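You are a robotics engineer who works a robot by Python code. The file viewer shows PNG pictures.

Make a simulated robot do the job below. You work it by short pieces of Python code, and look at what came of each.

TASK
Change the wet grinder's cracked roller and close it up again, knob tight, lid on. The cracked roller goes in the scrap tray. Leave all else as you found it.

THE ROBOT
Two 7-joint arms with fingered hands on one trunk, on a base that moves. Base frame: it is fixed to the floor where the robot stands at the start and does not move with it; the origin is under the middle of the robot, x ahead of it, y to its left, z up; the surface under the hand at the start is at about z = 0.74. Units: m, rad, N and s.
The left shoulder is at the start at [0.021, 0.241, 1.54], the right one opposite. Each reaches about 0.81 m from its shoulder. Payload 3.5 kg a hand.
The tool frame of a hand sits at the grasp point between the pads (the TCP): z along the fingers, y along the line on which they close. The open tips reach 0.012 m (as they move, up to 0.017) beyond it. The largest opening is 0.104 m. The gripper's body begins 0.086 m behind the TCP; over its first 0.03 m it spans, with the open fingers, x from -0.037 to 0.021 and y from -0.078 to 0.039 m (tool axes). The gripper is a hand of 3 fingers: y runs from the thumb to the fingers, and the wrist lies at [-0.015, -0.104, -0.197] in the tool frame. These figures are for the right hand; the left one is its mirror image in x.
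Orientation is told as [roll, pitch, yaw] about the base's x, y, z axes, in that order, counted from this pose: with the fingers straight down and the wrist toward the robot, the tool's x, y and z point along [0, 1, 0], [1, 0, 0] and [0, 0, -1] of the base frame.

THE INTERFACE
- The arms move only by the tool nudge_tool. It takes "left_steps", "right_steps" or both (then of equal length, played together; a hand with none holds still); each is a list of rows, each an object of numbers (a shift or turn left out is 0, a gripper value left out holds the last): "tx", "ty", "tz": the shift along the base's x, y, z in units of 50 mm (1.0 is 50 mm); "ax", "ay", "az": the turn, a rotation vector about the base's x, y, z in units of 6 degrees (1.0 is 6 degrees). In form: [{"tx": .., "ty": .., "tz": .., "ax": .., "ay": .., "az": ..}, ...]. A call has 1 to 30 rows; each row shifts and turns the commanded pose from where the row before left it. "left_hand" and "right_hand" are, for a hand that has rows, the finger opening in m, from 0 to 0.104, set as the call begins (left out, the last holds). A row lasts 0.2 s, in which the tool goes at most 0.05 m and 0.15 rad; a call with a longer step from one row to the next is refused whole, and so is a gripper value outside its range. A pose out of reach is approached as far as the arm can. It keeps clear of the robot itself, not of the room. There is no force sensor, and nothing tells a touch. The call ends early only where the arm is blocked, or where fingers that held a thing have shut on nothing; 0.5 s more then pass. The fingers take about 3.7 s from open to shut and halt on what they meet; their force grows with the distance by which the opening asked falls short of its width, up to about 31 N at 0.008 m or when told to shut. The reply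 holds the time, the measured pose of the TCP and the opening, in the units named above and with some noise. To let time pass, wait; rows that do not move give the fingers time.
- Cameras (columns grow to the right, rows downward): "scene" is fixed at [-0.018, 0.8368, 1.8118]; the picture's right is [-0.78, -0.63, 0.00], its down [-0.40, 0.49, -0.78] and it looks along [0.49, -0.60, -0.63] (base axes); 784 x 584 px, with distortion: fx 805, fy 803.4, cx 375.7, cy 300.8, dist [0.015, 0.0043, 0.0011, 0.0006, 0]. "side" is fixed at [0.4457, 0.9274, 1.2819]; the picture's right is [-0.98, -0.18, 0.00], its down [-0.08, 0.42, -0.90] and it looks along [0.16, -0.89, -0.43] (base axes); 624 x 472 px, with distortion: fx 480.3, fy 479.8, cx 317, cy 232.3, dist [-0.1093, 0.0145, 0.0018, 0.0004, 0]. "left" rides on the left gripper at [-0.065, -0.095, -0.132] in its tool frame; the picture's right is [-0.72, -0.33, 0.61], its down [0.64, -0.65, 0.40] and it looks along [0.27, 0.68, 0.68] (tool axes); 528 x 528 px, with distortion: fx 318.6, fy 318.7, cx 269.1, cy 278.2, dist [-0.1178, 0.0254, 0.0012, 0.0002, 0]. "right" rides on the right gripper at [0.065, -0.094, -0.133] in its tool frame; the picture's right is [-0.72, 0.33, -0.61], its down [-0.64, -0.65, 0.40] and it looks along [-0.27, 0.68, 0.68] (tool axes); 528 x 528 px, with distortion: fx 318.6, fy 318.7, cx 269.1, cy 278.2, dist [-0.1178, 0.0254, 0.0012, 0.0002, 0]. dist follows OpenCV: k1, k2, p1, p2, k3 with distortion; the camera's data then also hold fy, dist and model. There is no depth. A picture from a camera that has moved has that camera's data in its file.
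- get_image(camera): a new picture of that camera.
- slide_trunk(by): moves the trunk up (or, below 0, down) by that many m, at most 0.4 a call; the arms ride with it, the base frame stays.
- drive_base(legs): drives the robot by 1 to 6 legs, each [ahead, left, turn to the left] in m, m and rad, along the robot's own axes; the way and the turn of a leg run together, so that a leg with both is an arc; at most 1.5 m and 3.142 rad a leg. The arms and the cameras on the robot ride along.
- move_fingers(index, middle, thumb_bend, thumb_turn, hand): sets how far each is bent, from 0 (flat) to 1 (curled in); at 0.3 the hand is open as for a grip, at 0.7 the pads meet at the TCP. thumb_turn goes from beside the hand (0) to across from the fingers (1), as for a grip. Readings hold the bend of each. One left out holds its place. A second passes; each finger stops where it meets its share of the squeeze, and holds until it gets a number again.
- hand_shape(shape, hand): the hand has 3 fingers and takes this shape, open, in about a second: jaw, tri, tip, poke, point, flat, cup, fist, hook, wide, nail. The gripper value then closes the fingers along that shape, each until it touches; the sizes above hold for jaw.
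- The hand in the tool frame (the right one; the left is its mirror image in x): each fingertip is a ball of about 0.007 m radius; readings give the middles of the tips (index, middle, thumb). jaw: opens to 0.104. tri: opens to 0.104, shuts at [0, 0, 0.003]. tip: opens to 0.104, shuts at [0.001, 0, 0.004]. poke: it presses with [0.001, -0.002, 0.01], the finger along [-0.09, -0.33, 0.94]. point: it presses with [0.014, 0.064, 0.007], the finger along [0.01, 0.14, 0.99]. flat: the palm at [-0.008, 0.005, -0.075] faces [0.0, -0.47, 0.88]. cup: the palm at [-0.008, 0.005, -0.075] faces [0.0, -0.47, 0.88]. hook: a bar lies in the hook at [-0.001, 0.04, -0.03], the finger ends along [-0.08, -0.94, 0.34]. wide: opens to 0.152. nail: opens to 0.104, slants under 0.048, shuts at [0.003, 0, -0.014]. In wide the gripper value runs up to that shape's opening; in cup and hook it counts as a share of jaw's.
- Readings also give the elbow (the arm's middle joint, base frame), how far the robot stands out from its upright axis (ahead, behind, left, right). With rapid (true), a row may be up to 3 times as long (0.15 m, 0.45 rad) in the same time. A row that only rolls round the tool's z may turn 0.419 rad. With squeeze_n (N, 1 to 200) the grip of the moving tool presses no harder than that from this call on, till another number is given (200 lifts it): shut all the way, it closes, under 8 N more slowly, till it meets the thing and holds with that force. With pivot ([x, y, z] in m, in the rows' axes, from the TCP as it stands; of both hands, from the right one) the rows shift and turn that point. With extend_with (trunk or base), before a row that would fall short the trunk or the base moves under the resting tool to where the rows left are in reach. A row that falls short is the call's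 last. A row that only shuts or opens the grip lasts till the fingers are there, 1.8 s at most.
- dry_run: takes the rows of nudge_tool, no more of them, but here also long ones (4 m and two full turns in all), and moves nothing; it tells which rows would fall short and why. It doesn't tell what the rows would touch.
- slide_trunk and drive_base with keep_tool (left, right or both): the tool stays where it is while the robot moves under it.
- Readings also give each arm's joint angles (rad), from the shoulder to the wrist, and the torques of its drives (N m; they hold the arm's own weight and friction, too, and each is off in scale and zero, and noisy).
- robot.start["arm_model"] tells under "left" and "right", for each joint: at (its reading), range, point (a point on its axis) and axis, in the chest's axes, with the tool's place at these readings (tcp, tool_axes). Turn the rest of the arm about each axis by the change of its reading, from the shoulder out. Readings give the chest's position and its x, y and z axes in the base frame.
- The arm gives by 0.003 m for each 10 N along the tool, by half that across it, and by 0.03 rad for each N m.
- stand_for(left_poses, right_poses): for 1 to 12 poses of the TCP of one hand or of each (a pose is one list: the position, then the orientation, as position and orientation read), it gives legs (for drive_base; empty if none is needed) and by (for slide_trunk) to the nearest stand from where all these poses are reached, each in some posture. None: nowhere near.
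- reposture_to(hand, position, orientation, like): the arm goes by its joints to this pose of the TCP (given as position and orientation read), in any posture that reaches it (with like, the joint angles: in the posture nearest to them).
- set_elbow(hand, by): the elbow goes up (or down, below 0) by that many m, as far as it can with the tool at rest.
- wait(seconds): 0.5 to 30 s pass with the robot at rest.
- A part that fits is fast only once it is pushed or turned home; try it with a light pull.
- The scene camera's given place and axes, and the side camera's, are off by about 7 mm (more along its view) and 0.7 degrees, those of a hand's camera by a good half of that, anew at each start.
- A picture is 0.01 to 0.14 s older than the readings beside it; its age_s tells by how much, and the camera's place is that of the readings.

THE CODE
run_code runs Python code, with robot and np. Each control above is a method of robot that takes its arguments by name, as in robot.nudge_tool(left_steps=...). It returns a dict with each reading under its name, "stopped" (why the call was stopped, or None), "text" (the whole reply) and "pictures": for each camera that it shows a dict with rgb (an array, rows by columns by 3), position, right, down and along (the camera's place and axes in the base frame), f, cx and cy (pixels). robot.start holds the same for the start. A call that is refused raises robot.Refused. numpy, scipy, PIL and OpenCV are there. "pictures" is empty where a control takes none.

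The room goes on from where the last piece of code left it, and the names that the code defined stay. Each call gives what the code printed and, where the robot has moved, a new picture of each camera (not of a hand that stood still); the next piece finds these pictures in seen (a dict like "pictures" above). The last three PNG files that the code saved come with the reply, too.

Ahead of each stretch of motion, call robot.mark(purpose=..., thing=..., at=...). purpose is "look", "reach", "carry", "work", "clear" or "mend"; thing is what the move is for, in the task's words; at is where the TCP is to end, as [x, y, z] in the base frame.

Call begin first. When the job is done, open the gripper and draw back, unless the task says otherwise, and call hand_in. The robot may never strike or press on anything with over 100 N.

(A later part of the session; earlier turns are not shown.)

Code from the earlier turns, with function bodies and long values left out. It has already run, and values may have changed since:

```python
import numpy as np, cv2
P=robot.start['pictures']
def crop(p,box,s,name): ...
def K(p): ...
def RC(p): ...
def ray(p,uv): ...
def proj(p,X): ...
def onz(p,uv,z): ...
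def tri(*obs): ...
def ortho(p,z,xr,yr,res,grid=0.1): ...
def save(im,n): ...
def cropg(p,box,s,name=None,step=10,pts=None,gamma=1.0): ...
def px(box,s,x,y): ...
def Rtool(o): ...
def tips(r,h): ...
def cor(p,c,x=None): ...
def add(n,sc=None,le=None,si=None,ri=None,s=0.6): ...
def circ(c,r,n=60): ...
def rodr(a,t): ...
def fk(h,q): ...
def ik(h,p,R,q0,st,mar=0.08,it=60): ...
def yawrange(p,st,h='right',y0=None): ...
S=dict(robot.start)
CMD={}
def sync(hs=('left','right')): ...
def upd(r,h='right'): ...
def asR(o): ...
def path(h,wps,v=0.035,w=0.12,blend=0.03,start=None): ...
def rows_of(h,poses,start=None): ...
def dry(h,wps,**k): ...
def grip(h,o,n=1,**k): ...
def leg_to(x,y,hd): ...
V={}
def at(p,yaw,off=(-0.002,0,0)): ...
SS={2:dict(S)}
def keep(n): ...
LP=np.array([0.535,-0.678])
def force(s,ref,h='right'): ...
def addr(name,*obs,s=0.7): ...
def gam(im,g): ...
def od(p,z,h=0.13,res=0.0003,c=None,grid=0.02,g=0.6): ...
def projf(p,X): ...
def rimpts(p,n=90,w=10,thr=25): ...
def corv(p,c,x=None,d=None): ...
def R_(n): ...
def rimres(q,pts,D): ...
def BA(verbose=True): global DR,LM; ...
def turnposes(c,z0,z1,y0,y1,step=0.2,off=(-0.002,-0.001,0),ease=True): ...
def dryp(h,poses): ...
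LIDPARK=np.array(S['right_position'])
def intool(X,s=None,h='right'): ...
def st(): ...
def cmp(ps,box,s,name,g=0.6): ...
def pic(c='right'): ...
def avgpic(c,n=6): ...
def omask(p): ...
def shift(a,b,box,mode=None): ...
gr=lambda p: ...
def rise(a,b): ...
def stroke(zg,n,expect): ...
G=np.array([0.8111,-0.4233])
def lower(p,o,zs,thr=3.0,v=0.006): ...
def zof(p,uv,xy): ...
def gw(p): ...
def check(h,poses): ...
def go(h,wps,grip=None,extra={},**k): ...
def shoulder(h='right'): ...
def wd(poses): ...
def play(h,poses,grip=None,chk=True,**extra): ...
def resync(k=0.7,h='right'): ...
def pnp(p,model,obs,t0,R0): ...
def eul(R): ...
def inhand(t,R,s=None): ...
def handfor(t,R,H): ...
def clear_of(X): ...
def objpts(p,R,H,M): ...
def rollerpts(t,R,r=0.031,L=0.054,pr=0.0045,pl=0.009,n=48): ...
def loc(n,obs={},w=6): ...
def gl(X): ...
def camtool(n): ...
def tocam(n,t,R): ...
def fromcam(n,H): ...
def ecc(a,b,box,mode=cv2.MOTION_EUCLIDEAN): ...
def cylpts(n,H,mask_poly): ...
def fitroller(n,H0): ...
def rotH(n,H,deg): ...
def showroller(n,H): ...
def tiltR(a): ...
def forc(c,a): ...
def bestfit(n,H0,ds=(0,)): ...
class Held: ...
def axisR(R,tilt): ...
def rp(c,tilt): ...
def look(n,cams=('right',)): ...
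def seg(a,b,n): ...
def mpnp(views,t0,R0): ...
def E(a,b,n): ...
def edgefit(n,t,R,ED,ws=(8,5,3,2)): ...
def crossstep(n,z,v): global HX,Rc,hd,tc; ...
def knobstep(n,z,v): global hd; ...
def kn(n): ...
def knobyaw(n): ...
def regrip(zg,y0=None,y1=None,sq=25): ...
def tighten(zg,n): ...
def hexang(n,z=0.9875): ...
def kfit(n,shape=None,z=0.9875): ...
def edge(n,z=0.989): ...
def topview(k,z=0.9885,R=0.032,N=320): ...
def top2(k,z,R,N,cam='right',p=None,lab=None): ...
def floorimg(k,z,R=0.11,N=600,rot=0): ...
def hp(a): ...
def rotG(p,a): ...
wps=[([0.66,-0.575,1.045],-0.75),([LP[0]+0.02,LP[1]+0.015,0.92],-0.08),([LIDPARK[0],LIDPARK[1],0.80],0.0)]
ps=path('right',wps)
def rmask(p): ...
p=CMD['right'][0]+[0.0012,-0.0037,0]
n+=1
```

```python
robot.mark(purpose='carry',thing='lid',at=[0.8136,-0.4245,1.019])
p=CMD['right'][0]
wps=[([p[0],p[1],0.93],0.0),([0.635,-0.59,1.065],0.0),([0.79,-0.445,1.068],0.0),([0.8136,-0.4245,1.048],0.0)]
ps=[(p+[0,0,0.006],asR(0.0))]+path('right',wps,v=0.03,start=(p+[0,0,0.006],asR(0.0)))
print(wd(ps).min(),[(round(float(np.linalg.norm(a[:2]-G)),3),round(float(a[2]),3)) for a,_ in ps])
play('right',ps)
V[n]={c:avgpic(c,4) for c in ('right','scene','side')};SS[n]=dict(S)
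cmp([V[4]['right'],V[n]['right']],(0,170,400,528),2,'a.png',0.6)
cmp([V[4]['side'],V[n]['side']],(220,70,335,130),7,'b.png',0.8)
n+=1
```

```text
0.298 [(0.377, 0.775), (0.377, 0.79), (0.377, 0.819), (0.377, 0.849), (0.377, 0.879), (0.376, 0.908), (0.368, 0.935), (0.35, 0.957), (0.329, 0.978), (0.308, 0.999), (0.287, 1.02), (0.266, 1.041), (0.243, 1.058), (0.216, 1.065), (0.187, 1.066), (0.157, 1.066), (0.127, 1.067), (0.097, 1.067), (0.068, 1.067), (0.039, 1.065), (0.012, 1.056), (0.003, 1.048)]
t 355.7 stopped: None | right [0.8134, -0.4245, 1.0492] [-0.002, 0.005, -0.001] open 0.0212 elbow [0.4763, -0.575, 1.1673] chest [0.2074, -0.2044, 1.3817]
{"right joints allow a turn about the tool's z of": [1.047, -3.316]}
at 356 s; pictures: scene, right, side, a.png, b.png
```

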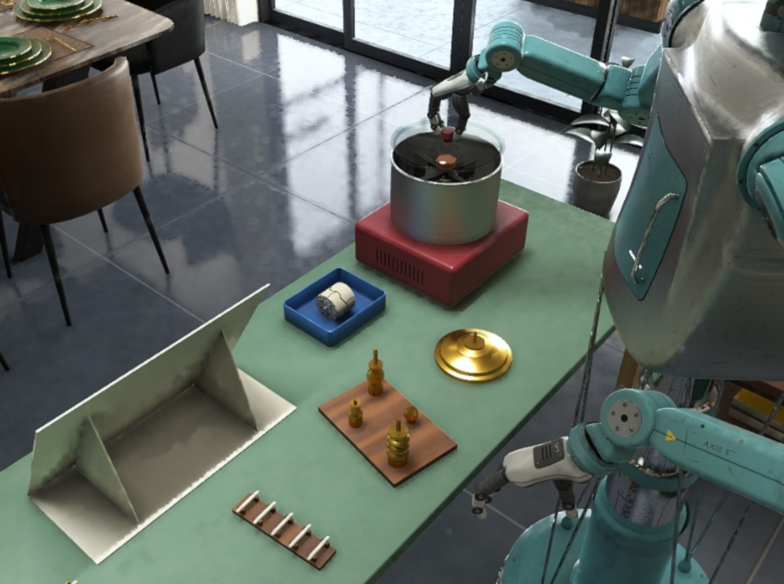

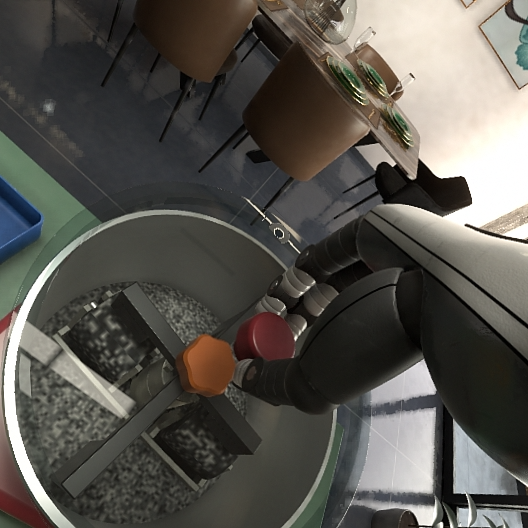

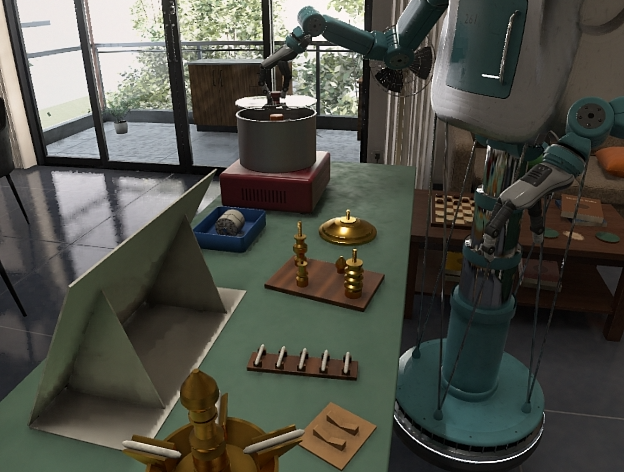

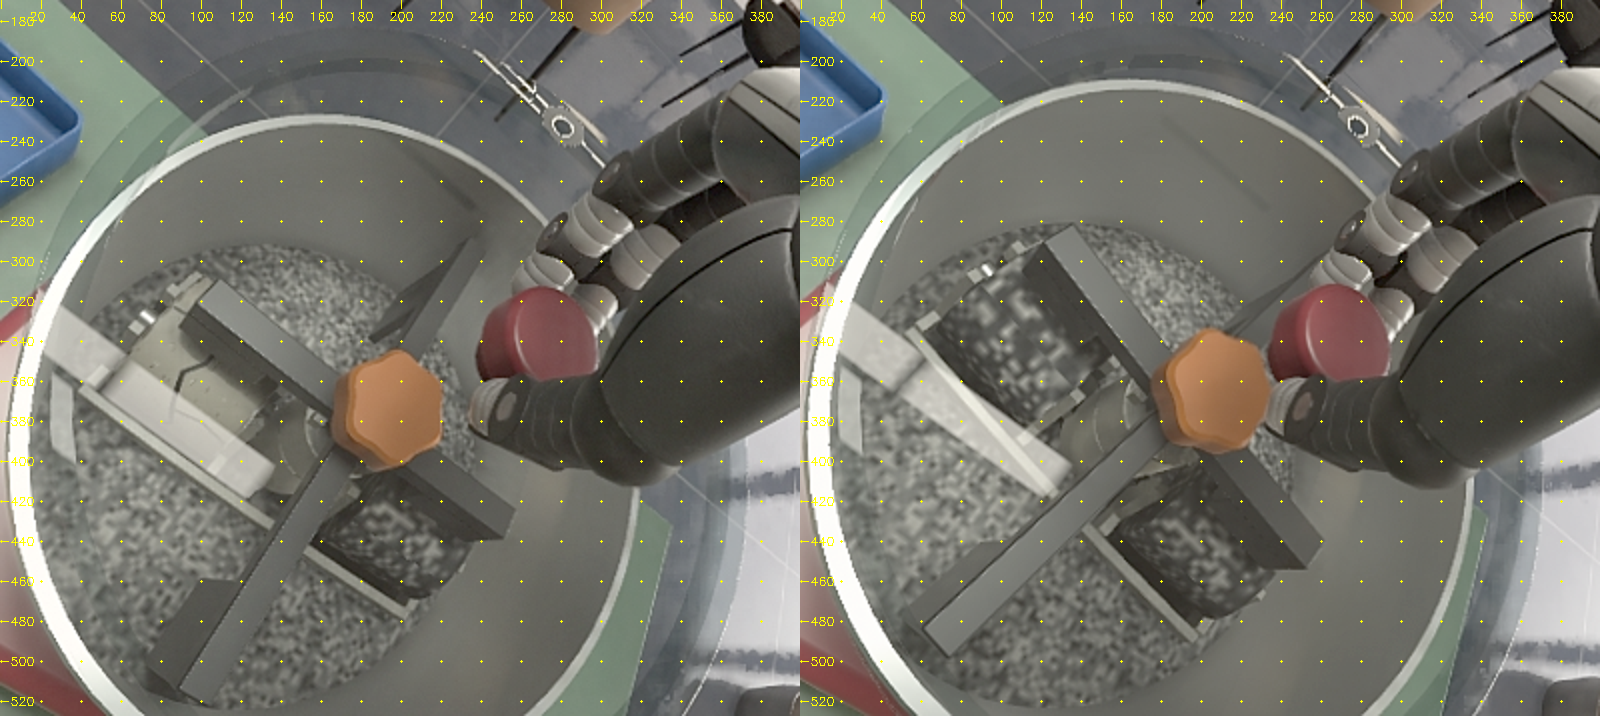

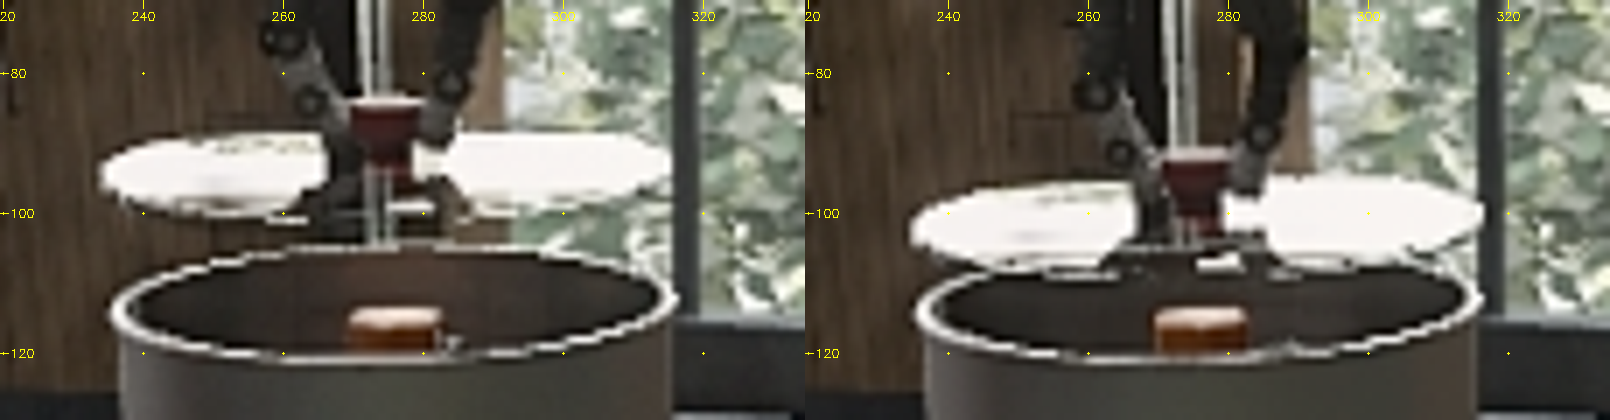

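```python
loc(108);loc(3)
def rm(p):
    a=np.asarray(p['rgb']).astype(float);return np.clip(((a[...,0]-a[...,1])/(a[...,0]+a[...,1]+10)-0.08)/0.15,0,1)*(a[...,2]>0.75*a[...,1])
d=shift(rm(V[4]['right']),rm(V[108]['right']),(238,300,310,352))[0];print(d)
u0=projf(R_(3),np.array([[*G,1.0252]]))[0];print(u0)
zt=1.0252+S['right_position'][2]-1.0189
w=onz(R_(108),u0+d,zt);print('lid knob - G',w[:2]-G,zt)
print(S['right_position'],CMD['right'][0],S['right_orientation'])
```

```text
view 108 [ 0.0002  0.0004  0.0005  0.      0.0003 -0.0003] rim 55 0.17 []
view 3 [-0.0011 -0.0012  0.0002  0.      0.0001  0.0004] rim 39 0.19 []
[-3.77 -1.45]
[276.1288 339.6481]
lid knob - G [-0.0001 -0.0006] 1.0554999999999999
[0.8134, -0.4245, 1.0492] [ 0.8136 -0.4245  1.048 ] [-0.002, 0.005, -0.001]
at 356 s; pictures: none, as the robot has not moved
```

```python
robot.mark(purpose='carry',thing='lid',at=[0.8137,-0.424,1.019])
ref=dict(S);xy=(0.8137,-0.4240)
go('right',[([*xy,1.023],0.0)],v=0.008);F=force(S,ref);print(F)
if F[2]<4:
    robot.mark(purpose='work',thing='lid (press home)',at=[0.8137,-0.424,1.017])
    go('right',[([*xy,1.0150],0.0)],v=0.004);F=force(S,ref);print(F)
V[n]={c:avgpic(c,4) for c in ('right','scene','side')};SS[n]=dict(S);loc(n)
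cmp([V[3]['right'],V[n]['right']],(0,170,400,528),2,'a.png',0.6)
cmp([V[3]['side'],V[n]['side']],(220,70,335,130),7,'b.png',0.8)
d=shift(rm(V[4]['right']),rm(V[n]['right']),(245,300,310,352))[0];print(d,gl(zof(R_(n),u0+d,G)),onz(R_(n),u0+d,1.0252)[:2]-G)
n+=1
```

```text
t 357.1 stopped: None | right [0.8136, -0.4237, 1.0247] [-0.001, 0.003, -0.001] open 0.0211 elbow [0.4709, -0.5732, 1.1618] chest [0.2074, -0.2045, 1.3817]
{"right joints allow a turn about the tool's z of": [3.142, -3.142]}
[-0.2 -0.5  1.4]
t 357.9 stopped: None | right [0.8133, -0.4246, 1.018] [-0.001, -0.001, -0.002] open 0.0214 elbow [0.4696, -0.5701, 1.161] chest [0.2071, -0.2052, 1.3815]
{"right joints allow a turn about the tool's z of": [3.142, -2.618]}
[-2.  -1.5  7. ]
view 109 [-0.0013  0.     -0.0001 -0.     -0.0001  0.0003] rim 39 0.14 []
[-2.6  -1.32] [-0.0001 -0.0001  1.0259] [ 0.0004 -0.0005]
at 359 s; pictures: scene, right, side, a.png, b.png
```

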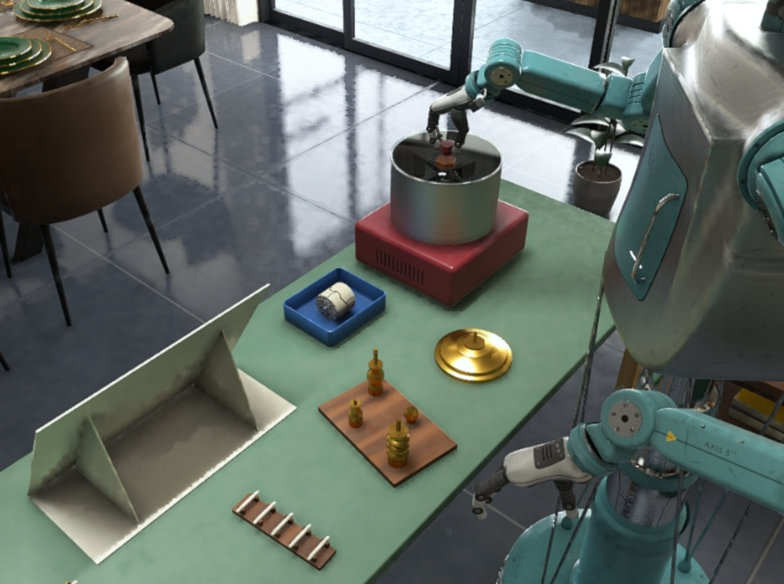

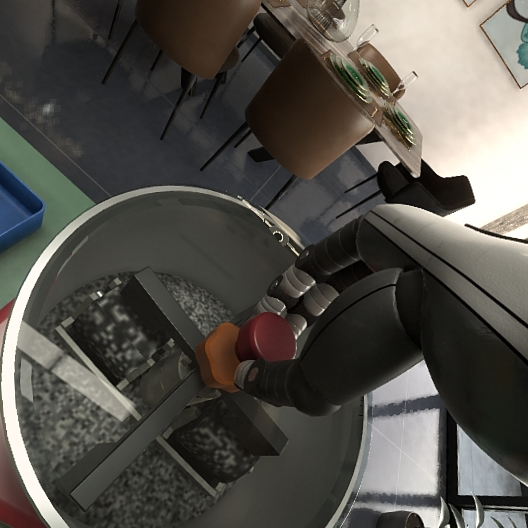

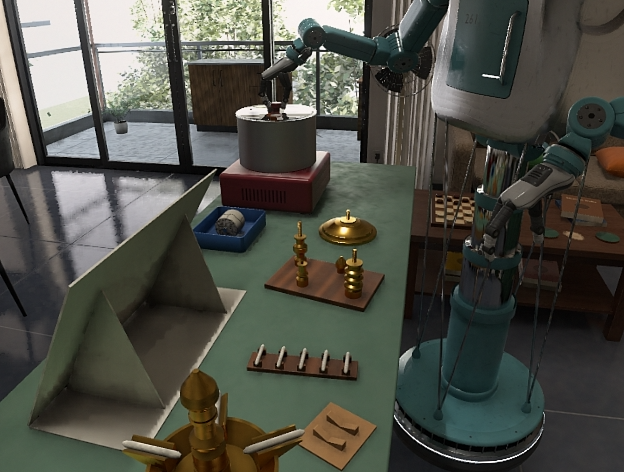

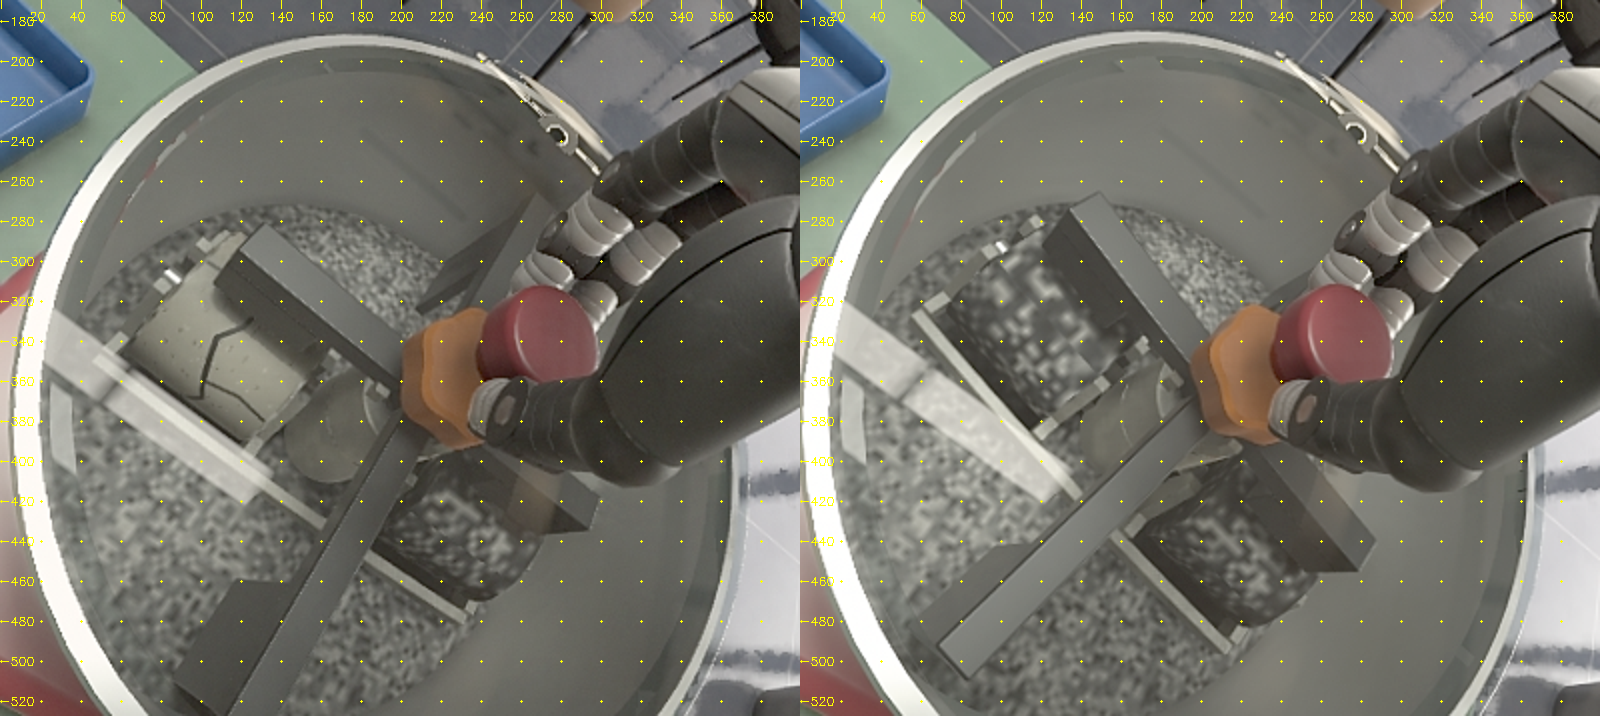

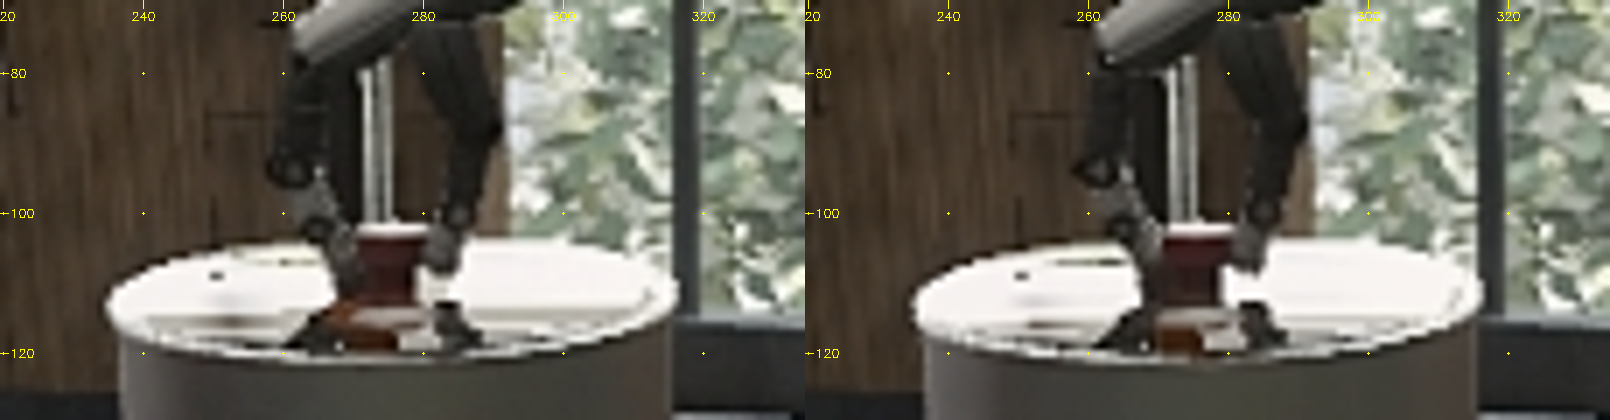

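```python
robot.mark(purpose='clear',thing='lid',at=[0.655,-0.575,1.08])
grip('right',0.06)
ps=path('right',[([0.8125,-0.425,1.075],0.0),([0.655,-0.575,1.08],0.0)],v=0.03,blend=0.02);print(wd(ps).min())
play('right',ps,0.09)
V[n]={c:avgpic(c,5) for c in ('right','scene','side')};SS[n]=dict(S)
A=lambda p:np.asarray(p['rgb']).astype(np.uint8)
save(np.hstack([A(P['scene']),A(V[n]['scene'])]),'a.png')
save(np.hstack([A(P['side']),A(V[n]['side'])]),'b.png')
save(np.vstack([np.hstack([cropg(p['side'],(220,85,335,135),7,None,20,gamma=.8) for p in (P,V[n])]),np.hstack([cropg(p['scene'],(388,120,503,200),7,None,20,gamma=.8) for p in (P,V[n])])]),'c.png')
n+=1
```

```text
t 360.9 stopped: None | right [0.8139, -0.4255, 1.016] [0.0, 0.002, 0.0] open 0.0582 elbow [0.4677, -0.5691, 1.1583] chest [0.2076, -0.2054, 1.3814]
0.294
t 363.5 stopped: None | right [0.6566, -0.5759, 1.0803] [0.002, 0.0, 0.001] open 0.0887 elbow [0.2904, -0.6094, 1.1819] chest [0.2079, -0.2046, 1.3808]
{"right joints allow a turn about the tool's z of": [1.047, -3.665]}
at 364 s; pictures: scene, right, side, a.png, b.png, c.png
```

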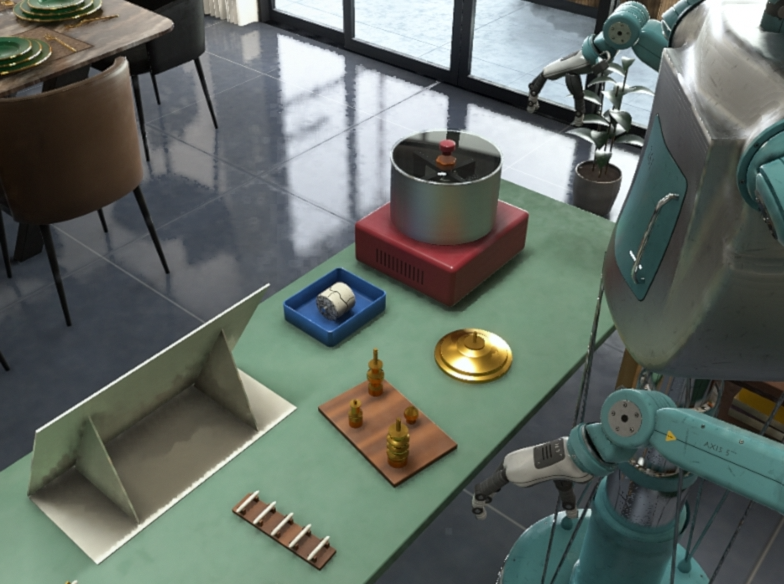

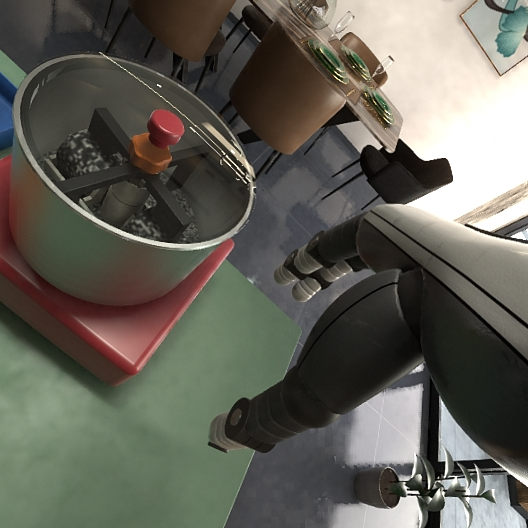

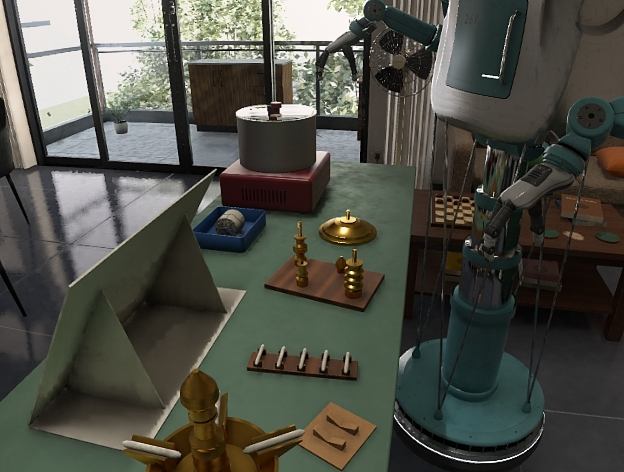

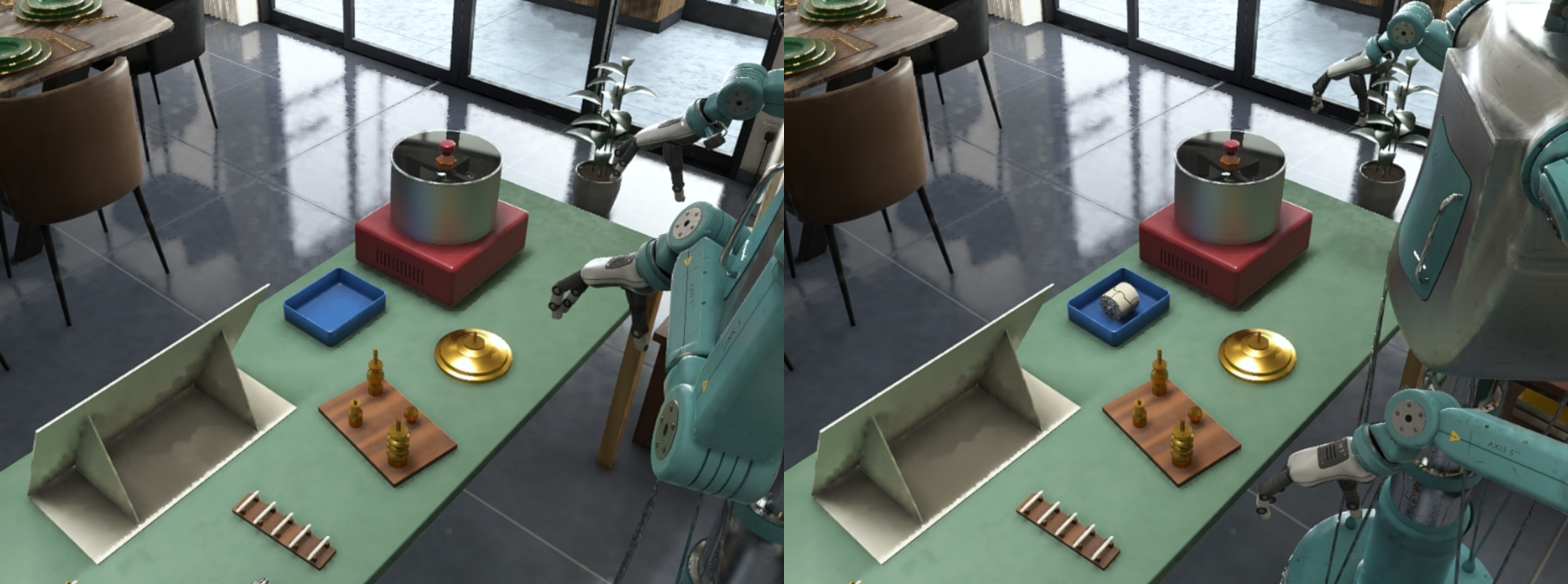

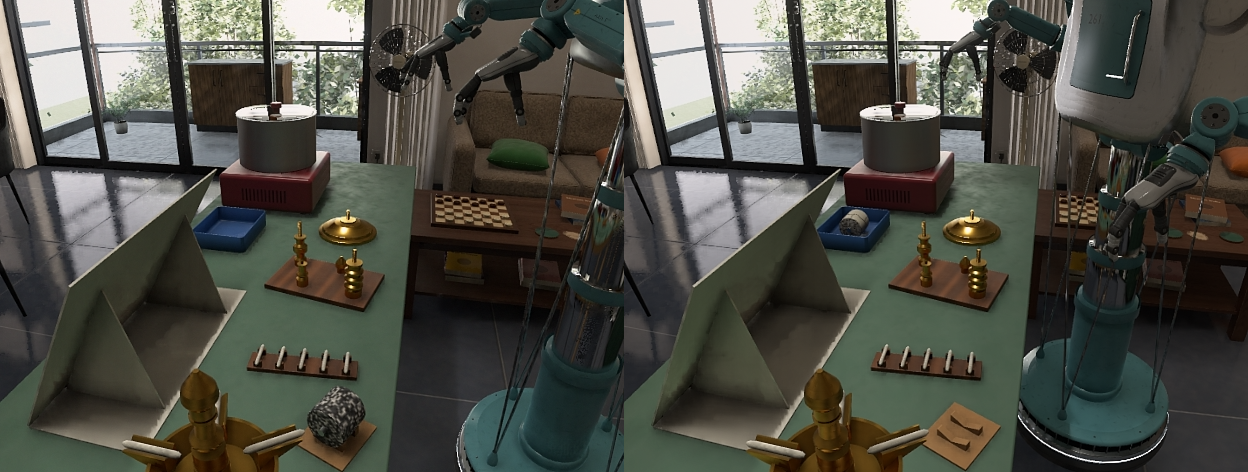

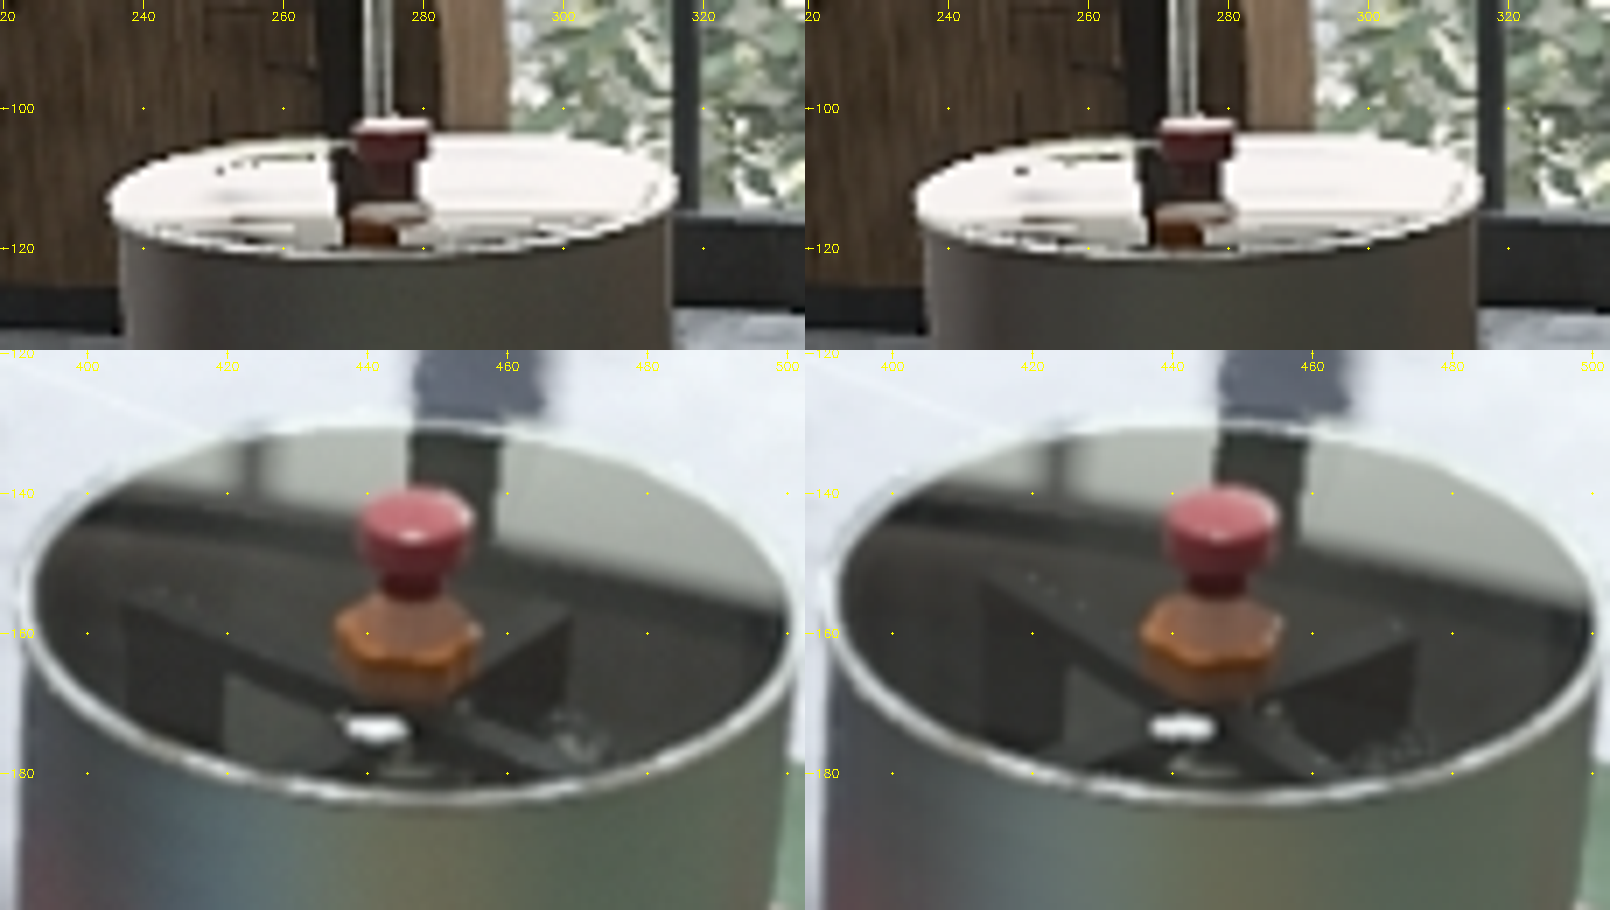

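Request:
hand_in()

```text
Handed in.
```

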